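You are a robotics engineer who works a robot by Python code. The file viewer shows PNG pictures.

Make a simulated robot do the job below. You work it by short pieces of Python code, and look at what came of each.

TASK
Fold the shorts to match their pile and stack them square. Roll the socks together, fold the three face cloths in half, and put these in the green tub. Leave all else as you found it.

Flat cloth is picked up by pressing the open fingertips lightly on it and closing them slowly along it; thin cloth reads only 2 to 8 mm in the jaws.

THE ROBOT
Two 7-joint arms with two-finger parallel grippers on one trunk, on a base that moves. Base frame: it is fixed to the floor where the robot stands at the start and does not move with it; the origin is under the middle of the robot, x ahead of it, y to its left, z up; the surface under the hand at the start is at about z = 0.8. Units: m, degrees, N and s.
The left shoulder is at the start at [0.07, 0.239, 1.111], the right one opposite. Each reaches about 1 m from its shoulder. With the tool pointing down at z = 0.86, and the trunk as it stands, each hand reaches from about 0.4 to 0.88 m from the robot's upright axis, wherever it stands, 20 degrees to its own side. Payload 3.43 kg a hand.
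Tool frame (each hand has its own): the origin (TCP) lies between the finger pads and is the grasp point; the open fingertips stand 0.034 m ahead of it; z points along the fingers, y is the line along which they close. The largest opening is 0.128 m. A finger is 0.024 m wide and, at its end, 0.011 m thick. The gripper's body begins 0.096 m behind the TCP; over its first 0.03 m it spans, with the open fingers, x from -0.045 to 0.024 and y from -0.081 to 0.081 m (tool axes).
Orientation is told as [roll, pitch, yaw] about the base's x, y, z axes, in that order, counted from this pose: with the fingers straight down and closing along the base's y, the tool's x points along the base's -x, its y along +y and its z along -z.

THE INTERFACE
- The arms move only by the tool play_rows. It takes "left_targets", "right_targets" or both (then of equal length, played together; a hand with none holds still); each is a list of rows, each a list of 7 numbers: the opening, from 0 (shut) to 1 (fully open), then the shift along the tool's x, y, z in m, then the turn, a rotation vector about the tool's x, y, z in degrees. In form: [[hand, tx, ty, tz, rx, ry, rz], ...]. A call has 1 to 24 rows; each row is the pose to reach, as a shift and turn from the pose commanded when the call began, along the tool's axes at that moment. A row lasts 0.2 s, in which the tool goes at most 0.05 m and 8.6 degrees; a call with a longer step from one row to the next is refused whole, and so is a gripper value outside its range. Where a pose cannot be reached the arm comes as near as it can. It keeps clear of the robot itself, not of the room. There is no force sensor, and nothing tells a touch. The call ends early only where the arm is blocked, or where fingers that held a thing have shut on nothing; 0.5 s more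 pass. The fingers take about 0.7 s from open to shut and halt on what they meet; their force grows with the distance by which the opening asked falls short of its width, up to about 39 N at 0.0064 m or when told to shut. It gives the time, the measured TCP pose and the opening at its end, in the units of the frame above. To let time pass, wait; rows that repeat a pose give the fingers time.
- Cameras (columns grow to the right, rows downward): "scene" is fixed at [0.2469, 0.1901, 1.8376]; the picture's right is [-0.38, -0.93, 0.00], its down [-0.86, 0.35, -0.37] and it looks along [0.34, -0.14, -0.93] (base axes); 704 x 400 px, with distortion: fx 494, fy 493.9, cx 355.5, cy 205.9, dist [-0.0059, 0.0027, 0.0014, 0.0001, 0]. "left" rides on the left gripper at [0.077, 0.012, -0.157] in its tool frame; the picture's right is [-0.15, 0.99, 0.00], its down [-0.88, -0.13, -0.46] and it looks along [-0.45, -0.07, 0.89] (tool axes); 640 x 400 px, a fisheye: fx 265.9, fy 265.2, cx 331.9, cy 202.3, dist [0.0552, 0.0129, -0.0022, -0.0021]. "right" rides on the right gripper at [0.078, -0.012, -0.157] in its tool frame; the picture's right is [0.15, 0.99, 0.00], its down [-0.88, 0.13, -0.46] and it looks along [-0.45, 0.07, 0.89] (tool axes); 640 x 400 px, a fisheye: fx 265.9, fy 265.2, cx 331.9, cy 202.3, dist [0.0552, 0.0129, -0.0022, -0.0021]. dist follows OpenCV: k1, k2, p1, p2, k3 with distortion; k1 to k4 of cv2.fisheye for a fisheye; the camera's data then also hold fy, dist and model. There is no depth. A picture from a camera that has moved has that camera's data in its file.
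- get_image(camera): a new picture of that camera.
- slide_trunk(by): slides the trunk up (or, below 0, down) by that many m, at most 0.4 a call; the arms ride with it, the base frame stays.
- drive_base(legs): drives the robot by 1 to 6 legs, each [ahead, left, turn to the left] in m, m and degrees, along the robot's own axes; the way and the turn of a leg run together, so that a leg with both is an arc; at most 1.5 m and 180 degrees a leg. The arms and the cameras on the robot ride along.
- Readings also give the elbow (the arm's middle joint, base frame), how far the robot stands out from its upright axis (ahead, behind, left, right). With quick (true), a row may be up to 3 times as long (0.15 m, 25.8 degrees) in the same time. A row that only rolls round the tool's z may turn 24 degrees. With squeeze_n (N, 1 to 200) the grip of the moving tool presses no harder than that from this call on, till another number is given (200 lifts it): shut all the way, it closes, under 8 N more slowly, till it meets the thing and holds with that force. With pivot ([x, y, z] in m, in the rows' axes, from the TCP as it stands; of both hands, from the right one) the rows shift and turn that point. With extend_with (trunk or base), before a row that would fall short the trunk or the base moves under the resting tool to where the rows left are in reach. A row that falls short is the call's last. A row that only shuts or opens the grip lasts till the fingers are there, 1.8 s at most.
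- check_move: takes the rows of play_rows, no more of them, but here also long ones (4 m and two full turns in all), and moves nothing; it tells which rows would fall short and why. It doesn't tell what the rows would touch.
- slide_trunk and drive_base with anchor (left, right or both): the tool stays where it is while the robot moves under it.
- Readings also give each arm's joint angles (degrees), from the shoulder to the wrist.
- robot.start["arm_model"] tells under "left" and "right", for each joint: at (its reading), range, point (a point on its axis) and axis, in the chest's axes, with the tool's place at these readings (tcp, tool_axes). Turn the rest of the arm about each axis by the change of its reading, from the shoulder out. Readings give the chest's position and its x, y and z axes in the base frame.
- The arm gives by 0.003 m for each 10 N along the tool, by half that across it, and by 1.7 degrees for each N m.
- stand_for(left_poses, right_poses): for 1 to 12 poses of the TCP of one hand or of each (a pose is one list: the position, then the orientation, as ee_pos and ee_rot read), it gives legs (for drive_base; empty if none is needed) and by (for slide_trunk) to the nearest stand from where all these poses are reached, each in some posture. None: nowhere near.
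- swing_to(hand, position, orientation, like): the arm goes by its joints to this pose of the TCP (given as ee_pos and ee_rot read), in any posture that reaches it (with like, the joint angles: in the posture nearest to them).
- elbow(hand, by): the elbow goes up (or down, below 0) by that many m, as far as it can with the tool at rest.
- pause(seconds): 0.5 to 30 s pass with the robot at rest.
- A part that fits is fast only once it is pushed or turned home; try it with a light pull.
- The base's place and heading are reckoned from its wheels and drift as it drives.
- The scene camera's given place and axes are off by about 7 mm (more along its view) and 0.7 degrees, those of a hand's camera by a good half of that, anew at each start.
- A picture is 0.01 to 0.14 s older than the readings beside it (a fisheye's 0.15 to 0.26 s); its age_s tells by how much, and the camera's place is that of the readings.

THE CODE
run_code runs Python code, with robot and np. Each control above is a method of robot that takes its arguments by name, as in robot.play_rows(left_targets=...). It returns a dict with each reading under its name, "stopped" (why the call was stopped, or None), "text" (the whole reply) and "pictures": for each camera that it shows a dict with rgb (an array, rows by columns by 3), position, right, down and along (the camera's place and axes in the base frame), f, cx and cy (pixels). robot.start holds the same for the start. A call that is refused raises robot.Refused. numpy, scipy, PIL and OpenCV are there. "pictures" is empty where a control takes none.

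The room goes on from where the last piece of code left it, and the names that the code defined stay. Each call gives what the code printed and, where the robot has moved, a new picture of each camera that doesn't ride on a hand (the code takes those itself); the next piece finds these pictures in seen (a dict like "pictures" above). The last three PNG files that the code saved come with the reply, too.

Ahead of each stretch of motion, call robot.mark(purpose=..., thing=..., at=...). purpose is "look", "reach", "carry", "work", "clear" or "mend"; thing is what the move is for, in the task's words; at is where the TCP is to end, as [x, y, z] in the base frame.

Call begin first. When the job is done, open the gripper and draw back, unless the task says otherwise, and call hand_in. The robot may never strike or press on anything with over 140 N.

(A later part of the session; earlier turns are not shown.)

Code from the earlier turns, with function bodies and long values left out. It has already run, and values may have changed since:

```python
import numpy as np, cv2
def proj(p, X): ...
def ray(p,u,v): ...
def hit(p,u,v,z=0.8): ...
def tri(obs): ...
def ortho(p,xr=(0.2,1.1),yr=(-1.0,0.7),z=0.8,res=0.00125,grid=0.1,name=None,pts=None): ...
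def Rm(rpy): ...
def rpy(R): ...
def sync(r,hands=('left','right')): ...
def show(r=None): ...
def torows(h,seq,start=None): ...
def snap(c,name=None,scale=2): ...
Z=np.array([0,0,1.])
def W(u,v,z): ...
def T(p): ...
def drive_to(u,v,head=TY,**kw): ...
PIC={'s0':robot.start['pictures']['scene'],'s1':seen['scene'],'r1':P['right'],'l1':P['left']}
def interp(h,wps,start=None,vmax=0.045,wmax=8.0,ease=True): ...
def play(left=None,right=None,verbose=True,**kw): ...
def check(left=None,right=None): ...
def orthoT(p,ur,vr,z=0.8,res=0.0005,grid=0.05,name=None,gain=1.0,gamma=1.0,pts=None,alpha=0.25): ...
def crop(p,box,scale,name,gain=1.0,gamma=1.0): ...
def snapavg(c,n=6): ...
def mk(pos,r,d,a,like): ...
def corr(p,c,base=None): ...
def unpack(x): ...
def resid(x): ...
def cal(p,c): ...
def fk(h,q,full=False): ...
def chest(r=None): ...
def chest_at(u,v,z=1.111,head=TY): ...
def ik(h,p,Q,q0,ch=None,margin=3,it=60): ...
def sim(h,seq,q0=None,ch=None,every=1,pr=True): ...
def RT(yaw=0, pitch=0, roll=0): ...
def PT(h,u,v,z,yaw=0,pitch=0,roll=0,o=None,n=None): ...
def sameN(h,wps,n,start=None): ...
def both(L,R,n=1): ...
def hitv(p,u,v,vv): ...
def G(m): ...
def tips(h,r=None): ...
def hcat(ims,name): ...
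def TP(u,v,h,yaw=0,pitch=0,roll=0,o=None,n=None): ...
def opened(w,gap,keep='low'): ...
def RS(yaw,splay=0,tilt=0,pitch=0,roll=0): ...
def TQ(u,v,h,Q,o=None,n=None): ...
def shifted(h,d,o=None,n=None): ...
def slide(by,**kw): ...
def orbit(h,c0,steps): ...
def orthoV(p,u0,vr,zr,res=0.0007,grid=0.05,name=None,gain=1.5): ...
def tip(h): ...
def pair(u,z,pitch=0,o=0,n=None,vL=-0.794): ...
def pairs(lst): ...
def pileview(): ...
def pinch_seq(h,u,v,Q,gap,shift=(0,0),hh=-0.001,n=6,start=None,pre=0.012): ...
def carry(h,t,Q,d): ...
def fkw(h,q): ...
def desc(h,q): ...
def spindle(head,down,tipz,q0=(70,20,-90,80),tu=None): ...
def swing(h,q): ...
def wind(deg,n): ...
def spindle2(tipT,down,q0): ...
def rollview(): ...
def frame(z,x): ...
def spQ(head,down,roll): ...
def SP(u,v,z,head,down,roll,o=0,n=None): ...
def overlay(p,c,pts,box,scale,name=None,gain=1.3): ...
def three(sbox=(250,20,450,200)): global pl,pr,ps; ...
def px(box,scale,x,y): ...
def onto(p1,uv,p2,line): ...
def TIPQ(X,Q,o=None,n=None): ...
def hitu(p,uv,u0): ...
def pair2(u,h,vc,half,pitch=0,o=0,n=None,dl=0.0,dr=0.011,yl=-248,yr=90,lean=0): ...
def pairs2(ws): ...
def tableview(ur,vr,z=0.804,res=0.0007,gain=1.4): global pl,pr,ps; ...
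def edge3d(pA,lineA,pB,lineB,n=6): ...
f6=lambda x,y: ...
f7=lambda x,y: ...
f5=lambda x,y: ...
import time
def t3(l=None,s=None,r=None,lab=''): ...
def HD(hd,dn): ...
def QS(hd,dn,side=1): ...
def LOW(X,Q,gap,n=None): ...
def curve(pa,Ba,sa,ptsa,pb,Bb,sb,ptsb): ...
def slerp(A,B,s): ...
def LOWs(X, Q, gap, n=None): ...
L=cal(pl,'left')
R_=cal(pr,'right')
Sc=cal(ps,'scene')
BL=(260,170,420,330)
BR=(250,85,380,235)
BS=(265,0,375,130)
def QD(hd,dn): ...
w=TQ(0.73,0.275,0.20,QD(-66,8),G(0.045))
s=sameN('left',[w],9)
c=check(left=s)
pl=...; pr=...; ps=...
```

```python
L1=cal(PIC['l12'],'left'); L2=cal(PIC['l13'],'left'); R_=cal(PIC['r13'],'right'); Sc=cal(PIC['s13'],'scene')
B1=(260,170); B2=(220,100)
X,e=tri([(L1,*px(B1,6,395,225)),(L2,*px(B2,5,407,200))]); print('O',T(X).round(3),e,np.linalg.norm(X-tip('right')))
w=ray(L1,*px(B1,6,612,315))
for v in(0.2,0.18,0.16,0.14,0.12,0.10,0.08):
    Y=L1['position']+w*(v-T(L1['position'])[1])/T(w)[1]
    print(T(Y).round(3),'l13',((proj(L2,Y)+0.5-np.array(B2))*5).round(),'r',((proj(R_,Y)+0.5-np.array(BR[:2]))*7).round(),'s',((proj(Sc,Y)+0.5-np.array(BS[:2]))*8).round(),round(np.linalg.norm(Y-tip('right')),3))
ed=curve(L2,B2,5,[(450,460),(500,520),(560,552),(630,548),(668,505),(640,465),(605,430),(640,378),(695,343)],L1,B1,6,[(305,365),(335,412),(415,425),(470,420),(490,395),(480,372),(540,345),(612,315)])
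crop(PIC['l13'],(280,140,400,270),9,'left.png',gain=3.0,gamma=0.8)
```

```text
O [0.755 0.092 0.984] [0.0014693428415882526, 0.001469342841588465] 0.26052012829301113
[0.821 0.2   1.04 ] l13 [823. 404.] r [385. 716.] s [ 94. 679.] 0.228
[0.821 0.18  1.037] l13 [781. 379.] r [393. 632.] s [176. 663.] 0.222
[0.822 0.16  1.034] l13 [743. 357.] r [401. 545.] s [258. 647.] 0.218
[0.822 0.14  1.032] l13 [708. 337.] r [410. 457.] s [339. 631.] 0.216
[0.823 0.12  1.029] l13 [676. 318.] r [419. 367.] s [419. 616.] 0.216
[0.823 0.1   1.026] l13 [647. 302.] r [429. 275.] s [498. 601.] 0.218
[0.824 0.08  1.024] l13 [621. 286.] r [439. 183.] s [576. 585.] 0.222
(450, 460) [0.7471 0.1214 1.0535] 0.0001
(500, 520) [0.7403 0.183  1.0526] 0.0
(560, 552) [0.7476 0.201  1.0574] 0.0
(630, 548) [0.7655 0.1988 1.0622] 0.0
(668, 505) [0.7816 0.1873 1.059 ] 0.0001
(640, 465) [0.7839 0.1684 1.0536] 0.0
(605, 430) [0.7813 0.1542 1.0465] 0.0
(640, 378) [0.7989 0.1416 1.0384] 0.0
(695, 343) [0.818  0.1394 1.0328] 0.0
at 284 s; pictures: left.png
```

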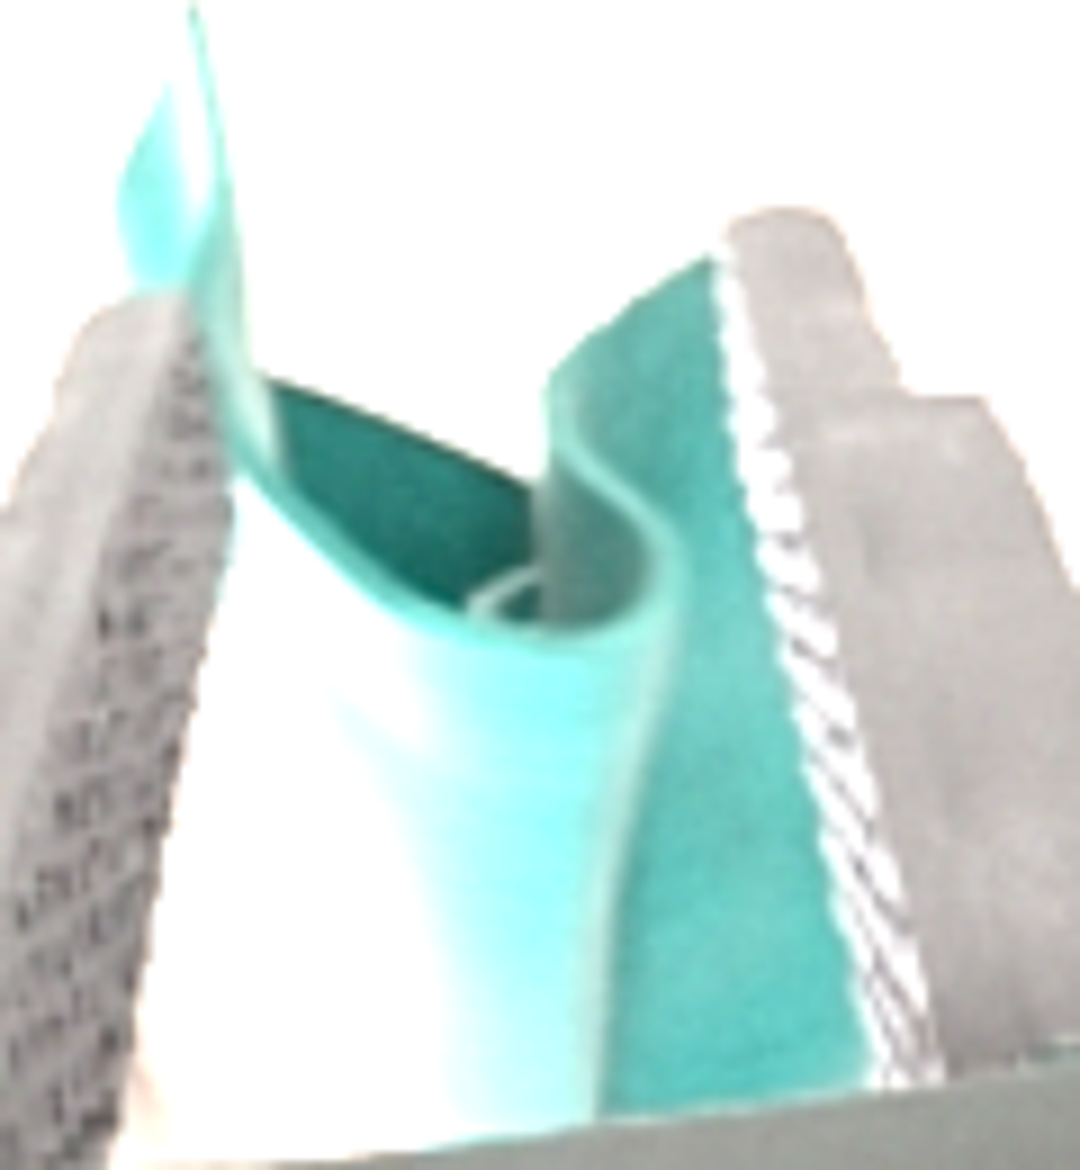

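```python
robot.mark(purpose='work',thing='teal face cloth',at=[float(x) for x in TP(0.79,0.10,0.44,195)[0]])
s=interp('right',[TP(0.79,0.10,0.44,y_,o=0,n=1) for y_ in(93,99,107,115,123,131,139,147,155,163,171,179,186,192,195)])
sl=sameN('left',[TQ(0.725,0.245,0.225,QD(-74,8),G(0.036))],len(s))
sim('right',s,every=7)
c=check(left=sl,right=s)
if 'every row' in c['text']:
    r=play(left=sl,right=s); time.sleep(1.5)
    pl=snapavg('left',4); pr=snapavg('right',3); ps=snapavg('scene',3)
    PIC['l14']=pl; PIC['r14']=pr; PIC['s14']=ps
    BL=(220,100,460,300); BR=(250,85,400,235); BS=(245,0,375,150); sl_,sr_,ss_=5,6,7
    crop(pl,BL,5,'left.png',gain=1.8); crop(pr,BR,6,'right.png',gain=1.7); crop(ps,BS,7,'a.png',gain=1.7)
```

```text
right 0 [0.79  0.1   1.276] [ 121.    6. -101.   70.  122.  -94.  -31.] err 0.0 0.0 elb [ 0.61 -0.18  1.47]
right 7 [0.79  0.1   1.276] [ 122.    6. -102.   70.  123.  -93.  -86.] err 0.0 0.0 elb [ 0.61 -0.18  1.47]
right 14 [0.79  0.1   1.276] [ 121.    6. -100.   70.  121.  -95. -133.] err 0.0 0.0 elb [ 0.61 -0.18  1.47]
every row is in reach
t 287.7 stopped: None base [0.1714, 0.06, -5.1] chest z 1.2511
  left [0.7391, 0.2126, 1.0313] [-0.6, -81.8, -78.5] open 0.0364 q [28.9, 63.4, -41.2, 112.3, 140.7, -36.9, -78.2] elb [0.425, 0.649, 1.079]
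  right [0.7974, 0.0274, 1.2765] [0.1, -0.1, -170.6] open 0.005 q [112.3, 6.9, -83.9, 70.8, 108.5, -105.0, -127.3] elb [0.6129, -0.245, 1.418]
at 288 s; pictures: scene, left.png, right.png, a.png
```

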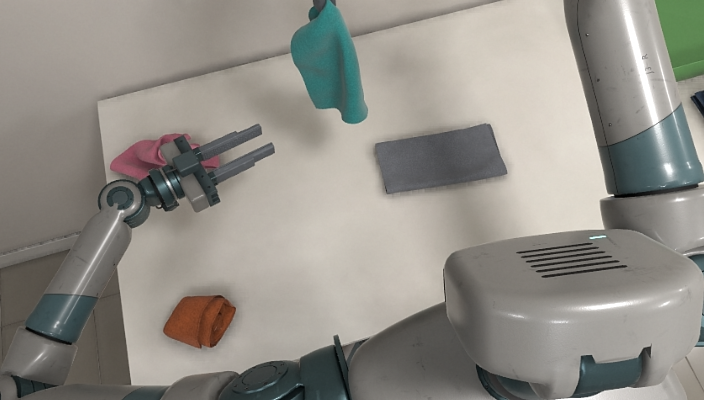

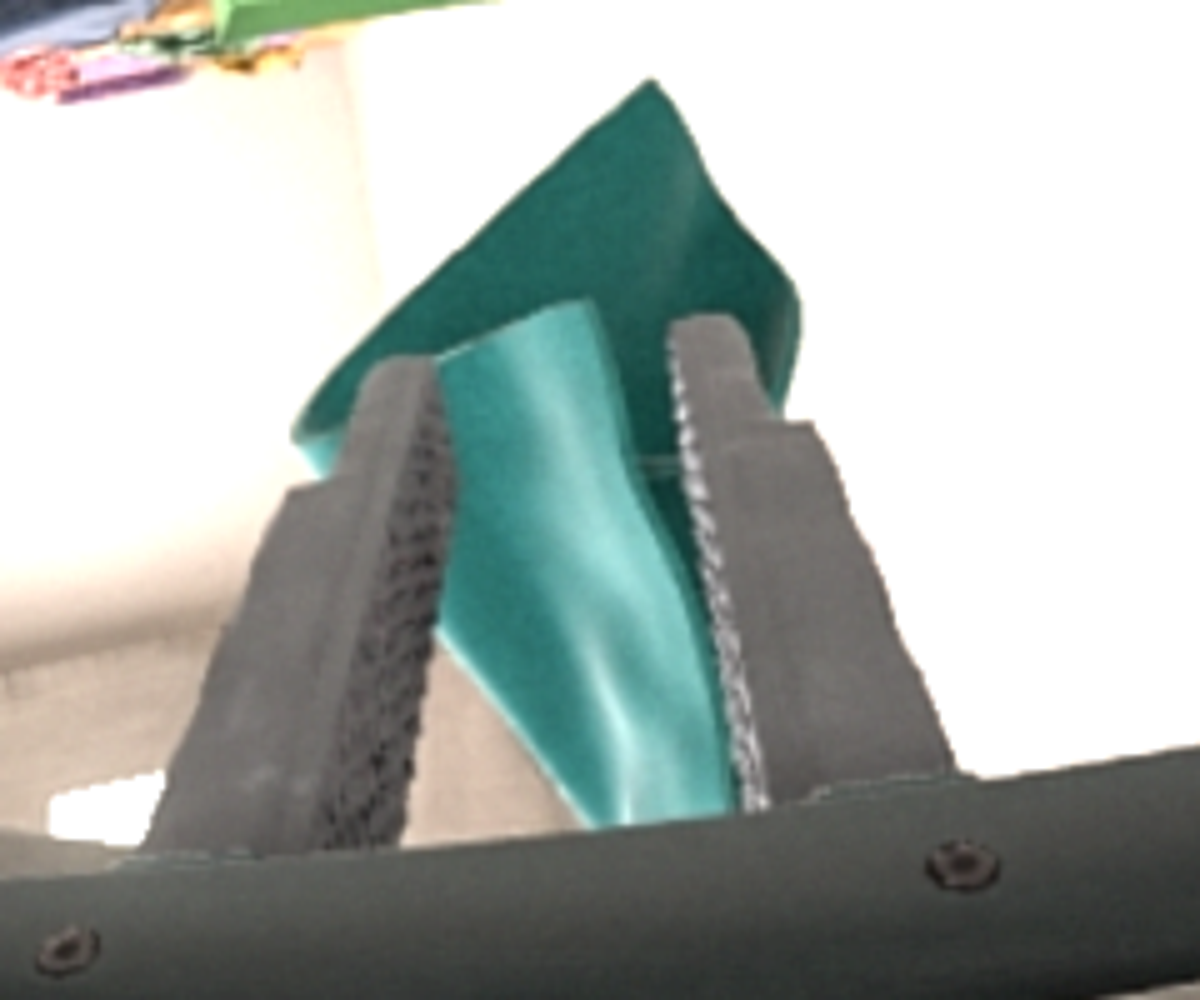

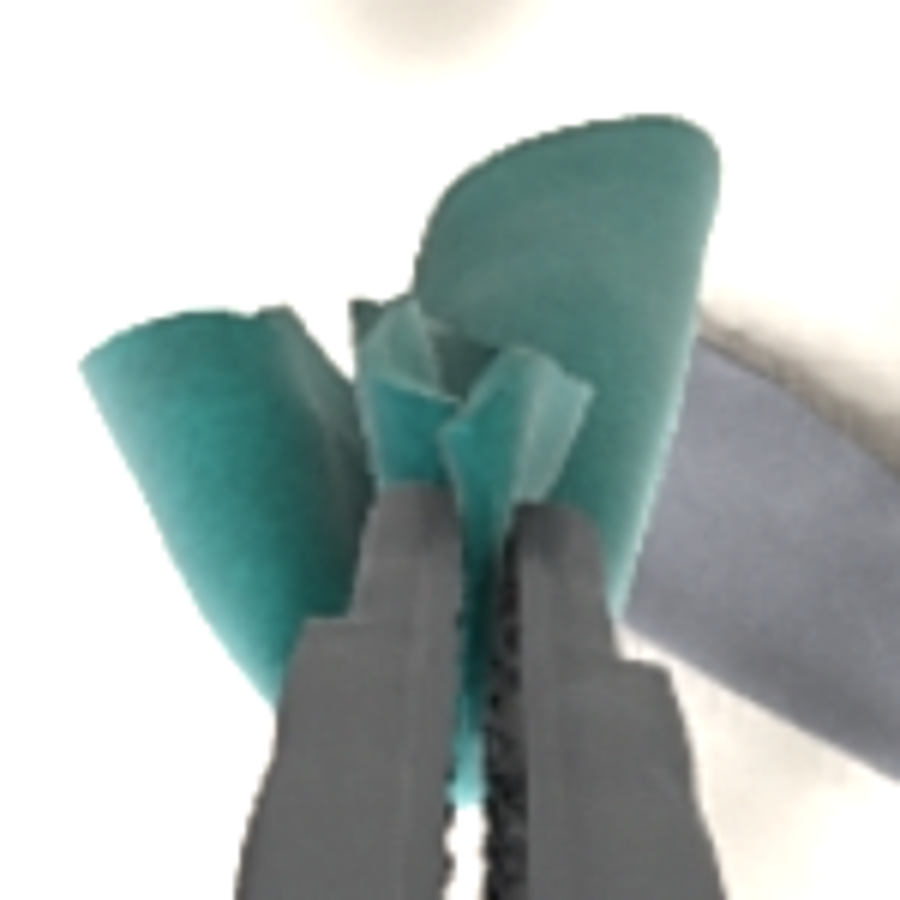

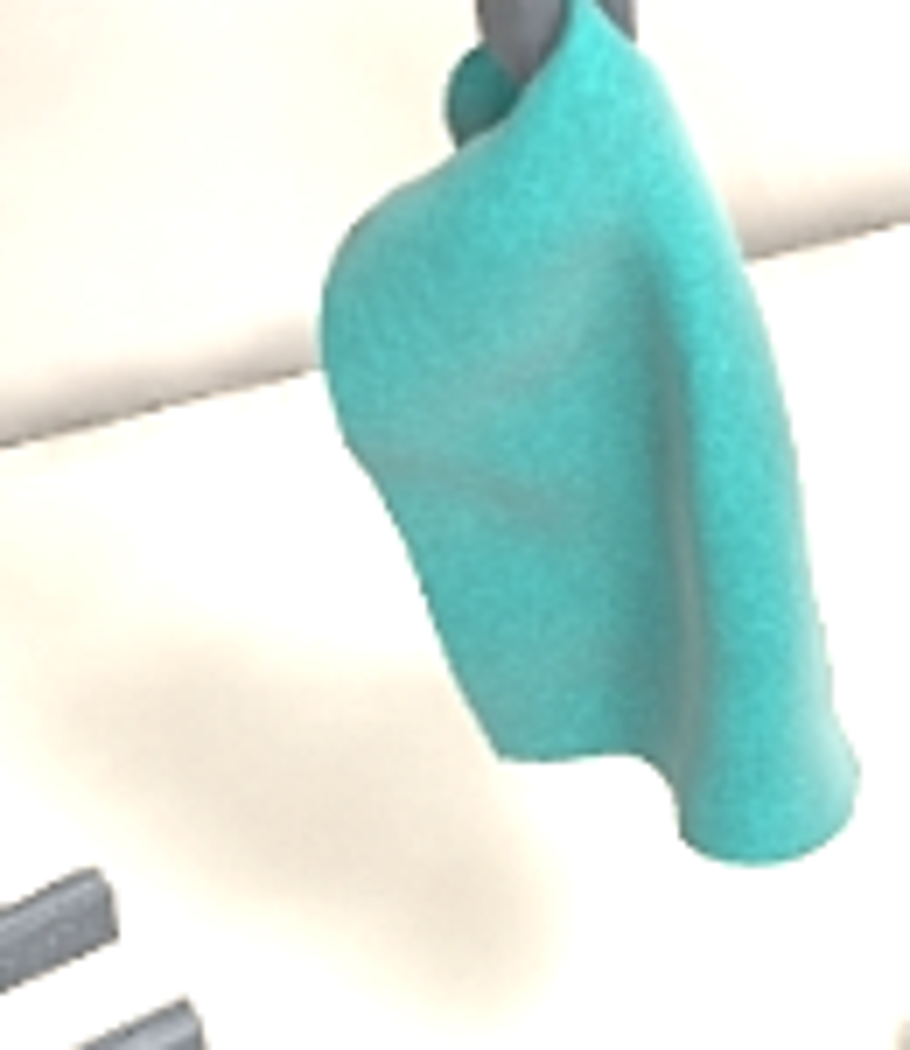

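```python
pl=snapavg('left',5); pr=snapavg('right',3); ps=snapavg('scene',5)
L=cal(pl,'left');R_=cal(pr,'right');Sc=cal(ps,'scene')
BL=(295,145,375,250); BS=(280,40,370,130); sl_,ss_=10,10
crop(pl,BL,10,'left.png',gain=2.0); crop(ps,BS,10,'a.png',gain=1.8); crop(pr,(255,115,335,215),10,'right.png',gain=2.2)
```

```text
at 288 s; pictures: left.png, a.png, right.png
```

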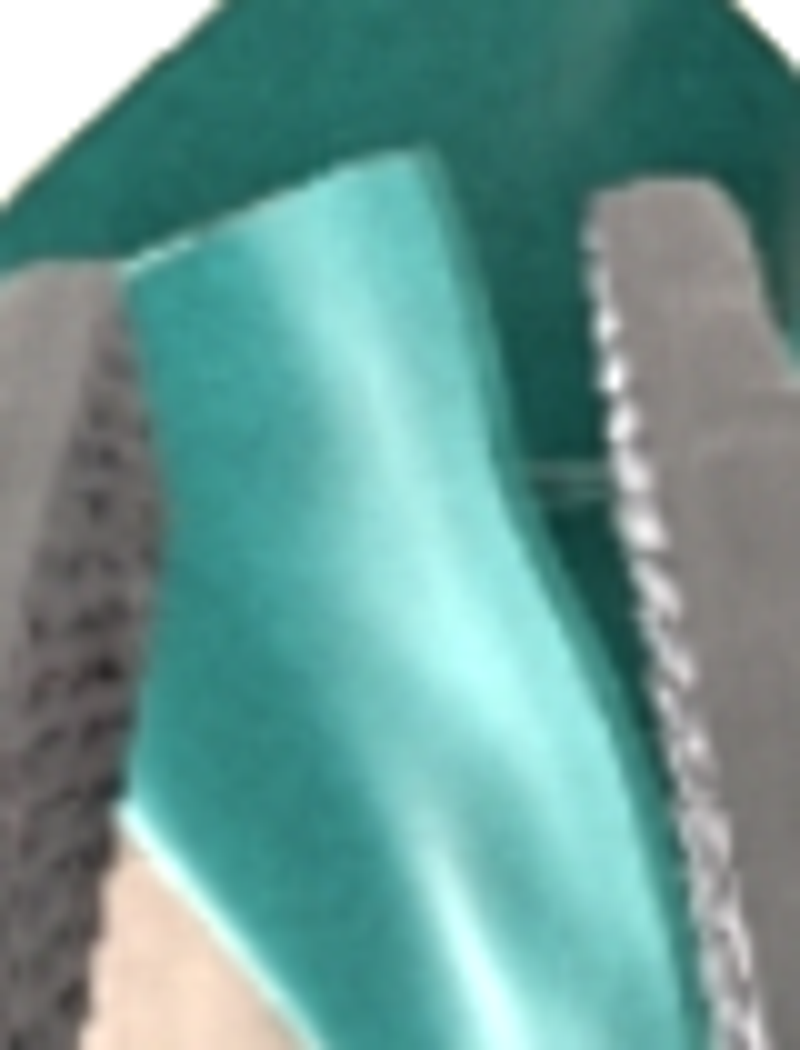

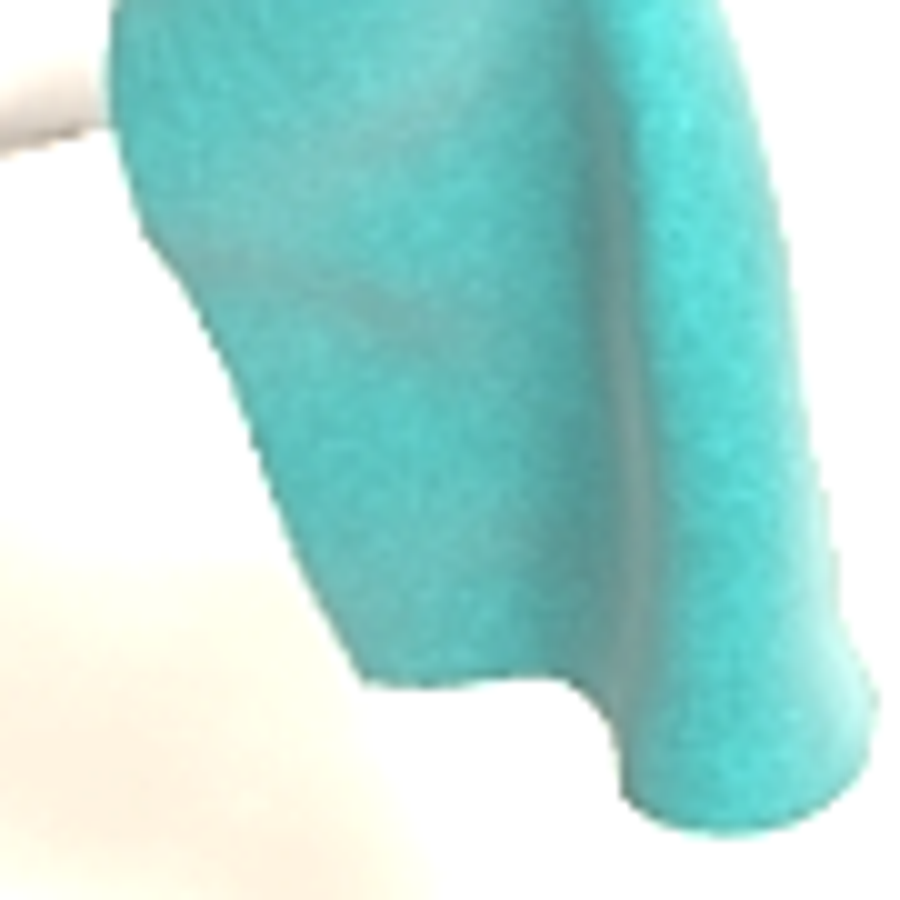

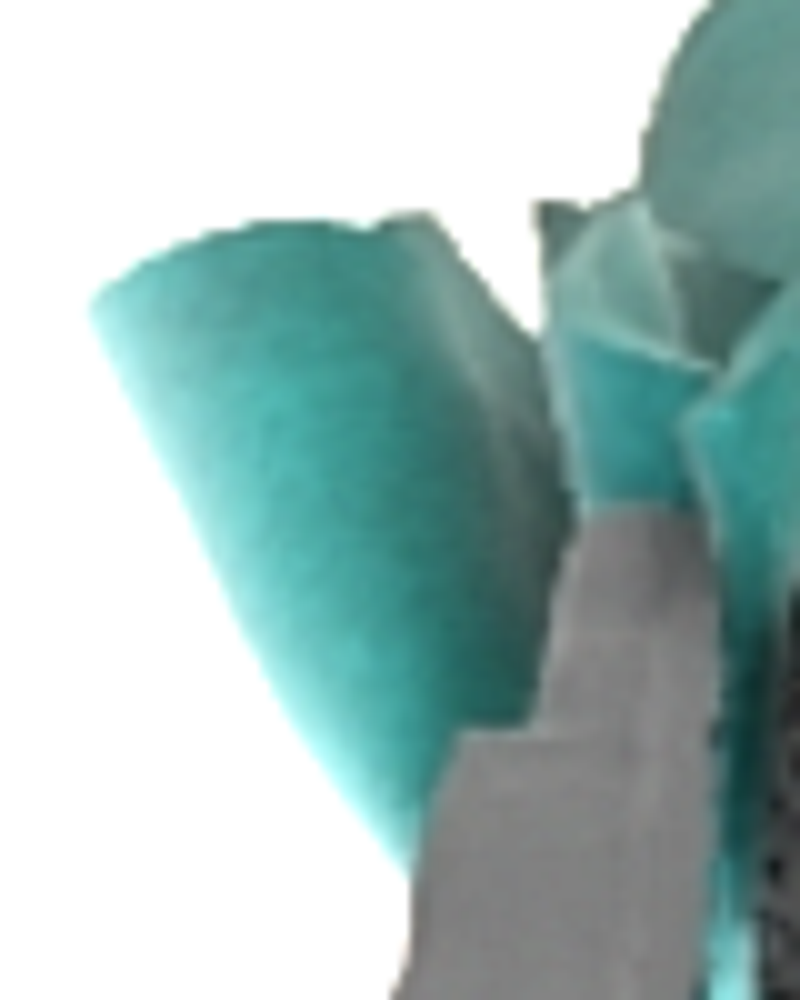

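```python
S1=t3((428,150),(362,683),None,'S1')
print('side edge'); ek=curve(L,BL,10,[(470,300),(505,480),(585,640),(640,790)],Sc,BS,10,[(362,683),(310,590),(265,470),(225,370),(145,235),(112,120),(115,0)])
print('bottom edge'); eb=curve(Sc,BS,10,[(420,688),(490,682),(560,680),(605,720),(622,795)],L,BL,10,[(428,150),(380,155),(300,185),(220,225),(130,265),(0,330)])
```

```text
S1 [0.7538 0.1413 1.0309] [0.0009 0.0009]
side edge
(470, 300) [0.7559 0.1455 1.0495] 0.0
(505, 480) [0.7561 0.1489 1.0714] 0.0001
(585, 640) [0.7627 0.1516 1.0931] 0.0001
(640, 790) [0.7663 0.1544 1.1133] 0.0001
bottom edge
(420, 688) [0.7467 0.1312 1.0334] 0.0
(490, 682) [0.7415 0.1187 1.0372] 0.0
(560, 680) [0.7349 0.1067 1.0419] 0.0
(605, 720) [0.7212 0.1018 1.0463] 0.0001
(622, 795) [0.7029 0.104  1.0504] 0.0004
at 288 s; pictures: none, as the robot has not moved
```

```python
es=(ek[1]-S1)/np.linalg.norm(ek[1]-S1); eb_=(eb[1]-S1)/np.linalg.norm(eb[1]-S1)
Qg=frame(HD(-110,-9),-es); d=Qg[:,2]
tgt=S1+0.016*es+0.027*eb_+0.001*Qg[:,1]
s=sameN('left',[TIPQ(tgt-0.06*d,Qg,G(0.032))],8)
s+=interp('left',[TIPQ(tgt-0.03*d,Qg,G(0.032),2),TIPQ(tgt,Qg,G(0.032),3)],start=s[-1])
q,w=sim('left',s,every=4); print(fkw('left',q)[2][:,2].round(2))
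c=check(left=s)
if 'every row' in c['text']:
    robot.mark(purpose='reach',thing='teal face cloth',at=[float(x) for x in s[-1][0]])
    r=play(left=s)
    pl=snapavg('left',3); ps=snapavg('scene',3)
    crop(pl,(220,100,460,300),5,'left.png',gain=1.8); overlay(ps,'scene',tips('left'),(245,20,375,150),7,'a.png',gain=1.6)
```

```text
left 0 [0.723 0.269 1.033] [ 20.  49. -21. 107. 126. -54. -67.] err 0.0 0.0 elb [0.37 0.63 0.99]
left 4 [0.753 0.234 1.036] [ 29.  27. -11.  87. 123. -87. -68.] err 0.0 0.0 elb [0.46 0.5  0.93]
left 8 [0.77  0.194 1.041] [ 39.  23. -22.  70. 132. -96. -77.] err 0.0 0.0 elb [0.52 0.47 0.96]
left 12 [0.755 0.152 1.048] [ 37.  19. -21.  76. 129. -92. -74.] err 0.0 0.0 elb [0.51 0.44 0.94]
[1.25 1.25 1.15 0.94 0.95 1.01 1.02]
every row is in reach
t 291.4 stopped: None base [0.1714, 0.06, -5.1] chest z 1.2523
  left [0.7661, 0.084, 1.0476] [177.1, -80.9, 67.7] open 0.0335 q [41.7, 28.1, -37.3, 77.5, 141.8, -83.2, -82.0] elb [0.56, 0.446, 0.981]
  right [0.797, 0.0272, 1.2761] [0.1, -0.1, -170.7] open 0.005 q [112.3, 7.0, -84.0, 71.1, 108.5, -104.9, -127.0] elb [0.613, -0.245, 1.419]
at 292 s; pictures: scene, left.png, a.png
```

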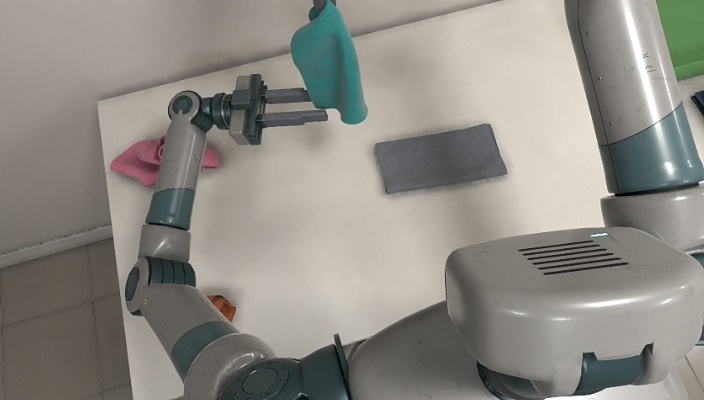

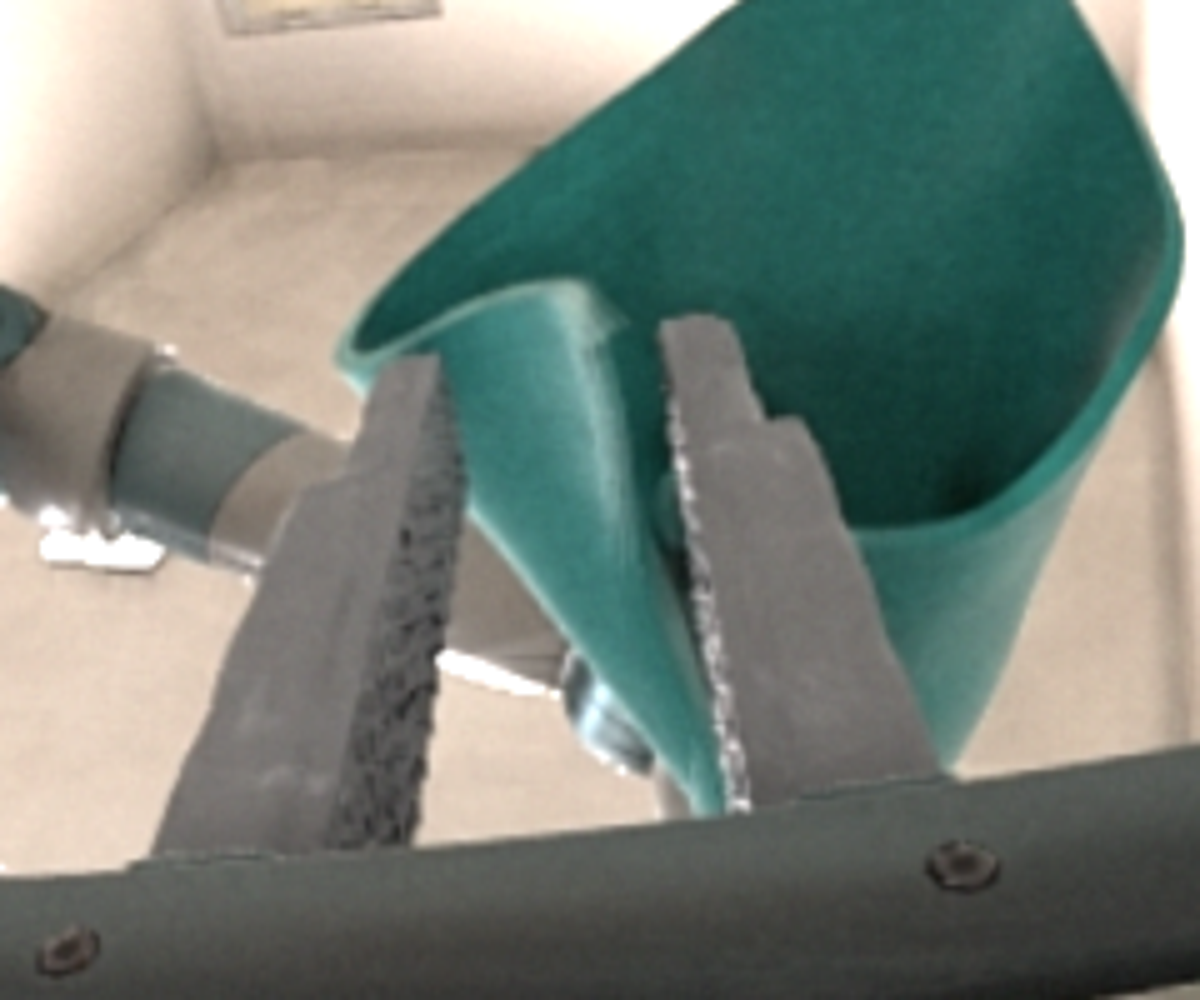

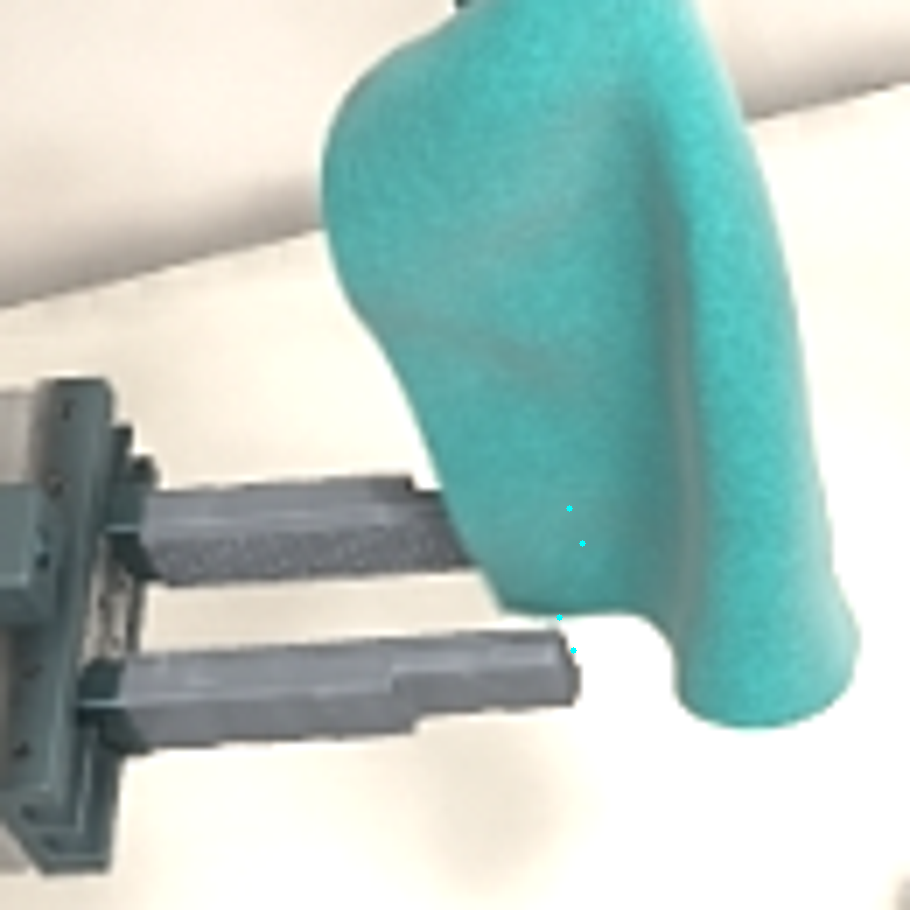

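```python
robot.mark(purpose='work',thing='teal face cloth',at=[float(x) for x in TP(0.77,0.3175,0.33,-90)[0]])
tg2=tgt+0.008*d+0.003*Qg[:,1]
s=interp('left',[TIPQ(tg2,Qg,G(0.024),2),TIPQ(tg2,Qg,0,3)]); s+=[s[-1]]
r=play(left=s)
if not r['bad'] and r['left_opening']>0.002:
    tl=T(tip('left')); tr=T(tip('right')); dv=tl-tr; r0=np.linalg.norm(dv); th0=np.arctan2(dv[1],-dv[2]); print(dv,r0)
    Lw=[];Rw=[];N=18
    for i in range(1,N+1):
        x=i/N; x=0.5*x+0.5*(3*x*x-2*x**3)
        pr_=tr+(np.array([0.77,0.1225,0.802+0.33])-tr)*x; th=th0+(np.pi/2-th0)*x; rr=r0+(0.195-r0)*min(1,1.5*x); du=dv[0]*(1-x); rp=np.sqrt(rr**2-du**2)
        pl_=pr_+np.array([du,rp*np.sin(th),-rp*np.cos(th)])
        Lw.append(TIPQ(W(*pl_),slerp(Qg,RT(-90),x),0,1)); Rw.append(TIPQ(W(*pr_),RT(195-15*x),0,1))
    sl=interp('left',Lw); sr=interp('right',Rw); print(len(sl),len(sr))
    sim('left',sl,every=6)
    c=check(left=sl,right=sr)
    if 'every row' in c['text'] and len(sl)==len(sr):
        r=play(left=sl,right=sr); time.sleep(1.0)
    pl=snap('left'); pr=snap('right'); ps=snap('scene')
    crop(pl,(160,40,500,300),3,'left.png',gain=1.5); crop(pr,(100,40,500,300),3,'right.png',gain=1.6); crop(ps,(130,0,400,220),4,'a.png',gain=1.5)
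```

```text
t 294.3 stopped: None base [0.1714, 0.06, -5.1] chest z 1.2523
  left [0.7652, 0.0756, 1.048] [175.0, -80.6, 69.8] open 0.0029 q [41.7, 27.2, -37.2, 77.7, 141.3, -82.7, -82.1] elb [0.561, 0.44, 0.979]
  right [0.797, 0.0273, 1.2762] [0.1, -0.1, -170.7] open 0.005 q [112.3, 7.0, -83.9, 71.2, 108.5, -104.9, -127.0] elb [0.613, -0.245, 1.419]
[-0.04678913  0.01242558 -0.18765101] 0.1937950399651037
18 18
left 0 [0.755 0.154 1.048] [ 38.  22. -24.  78. 129. -90. -74.] err 0.0 0.0 elb [0.51 0.46 0.96]
left 6 [0.761 0.248 1.06 ] [ 53.  42. -40.  88. 121. -87. -62.] err 0.0 0.0 elb [0.52 0.58 1.07]
left 12 [0.766 0.313 1.122] [ 95.  51. -84.  97. 113. -86. -46.] err 0.0 0.0 elb [0.53 0.62 1.28]
left 17 [0.77  0.318 1.166] [ 116.   42. -106.   99.  109.  -89.  -35.] err 0.0 0.0 elb [0.55 0.57 1.4 ]
every row is in reach
t 299.2 stopped: None base [0.1714, 0.06, -5.1] chest z 1.2519
  left [0.7955, 0.247, 1.1654] [0.1, -0.4, -95.3] open 0.0029 q [98.7, 43.0, -78.9, 100.2, 99.5, -105.1, -30.8] elb [0.621, 0.5251, 1.309]
  right [0.779, 0.0516, 1.1658] [0.0, -0.1, 174.6] open 0.005 q [106.1, 8.0, -89.9, 82.9, 105.4, -94.1, -104.5] elb [0.629, -0.254, 1.371]
at 300 s; pictures: scene, left.png, right.png, a.png
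```

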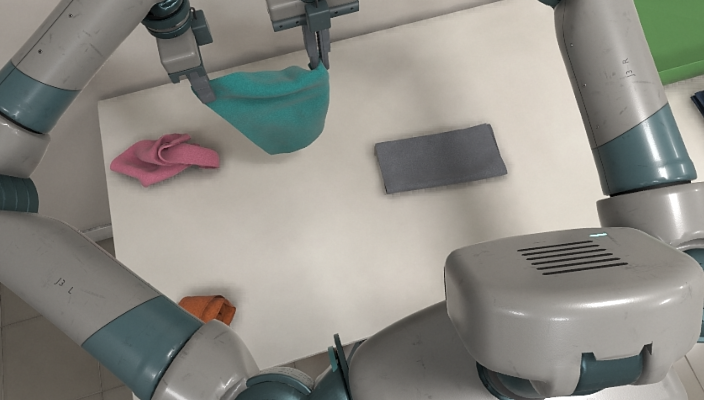

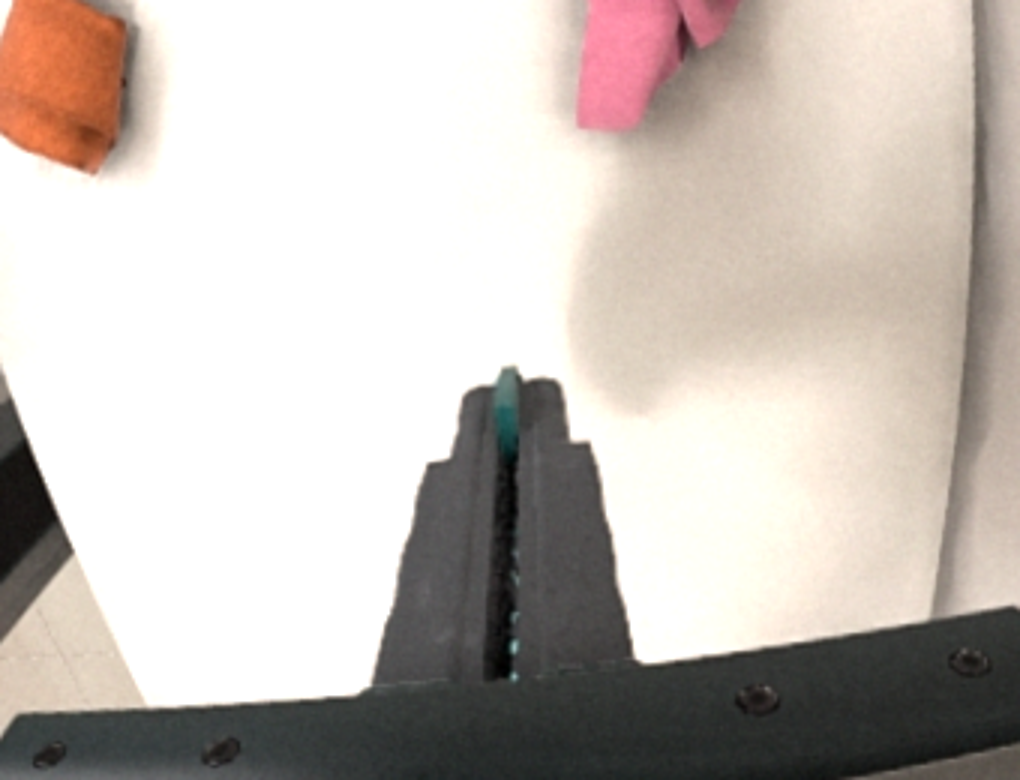

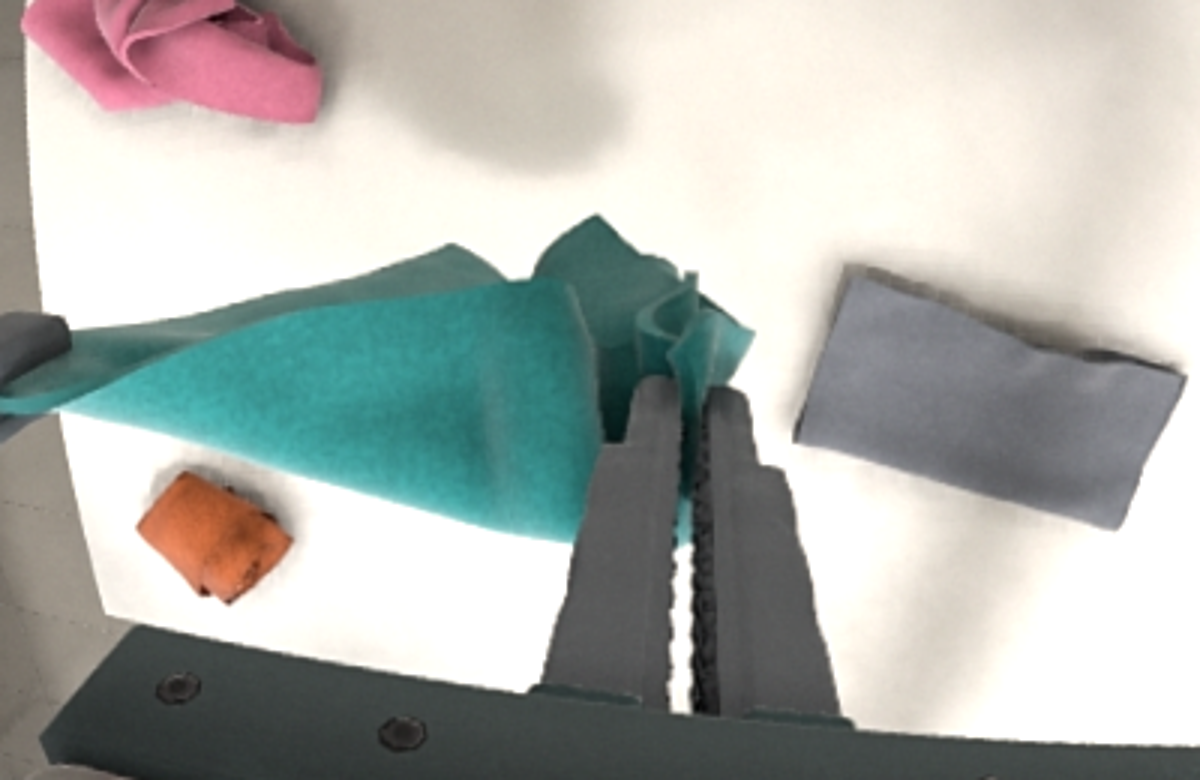

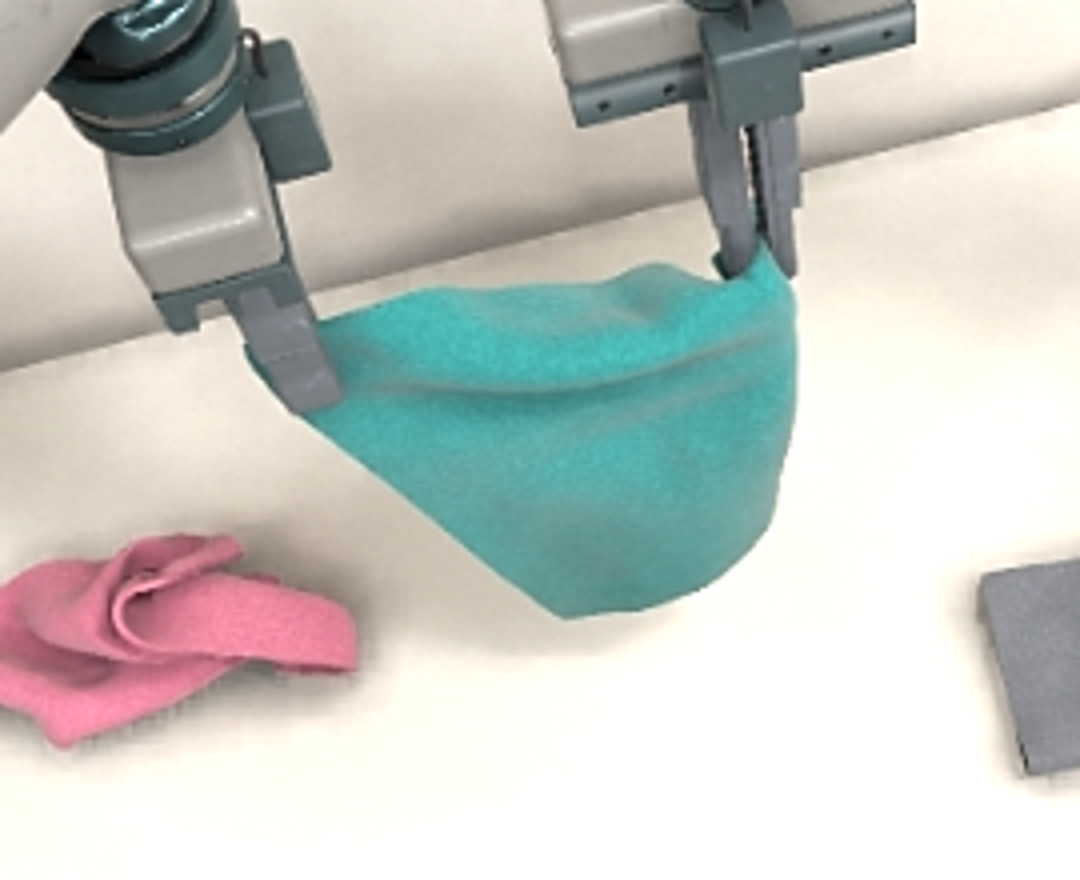

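```python
pl=snapavg('left',3); pr=snapavg('right',6); ps=snapavg('scene',6)
PIC['r15']=pr; PIC['s15']=ps
L=cal(pl,'left');R_=cal(pr,'right');Sc=cal(ps,'scene')
BR=(240,95,370,230); BS=(185,45,345,165); sr_,ss_=8,7
crop(pr,BR,8,'right.png',gain=2.6,gamma=0.9); crop(ps,BS,7,'a.png',gain=1.8); crop(pr,(0,0,640,400),2,'b.png',gain=1.7)
for r_ in((452,245),(597,215),(755,332)):
    X,e=tri([(R_,*px((100,40),3,*r_)),(Sc,*px((130,0),4,565,617))]); print(r_,T(X).round(3),np.round(e,4))
```

```text
(452, 245) [0.76  0.252 0.898] [0.0018 0.0018]
(597, 215) [0.781 0.217 0.851] [0.0354 0.0354]
(755, 332) [0.738 0.17  0.964] [0.0791 0.0791]
at 300 s; pictures: right.png, a.png, b.png
```

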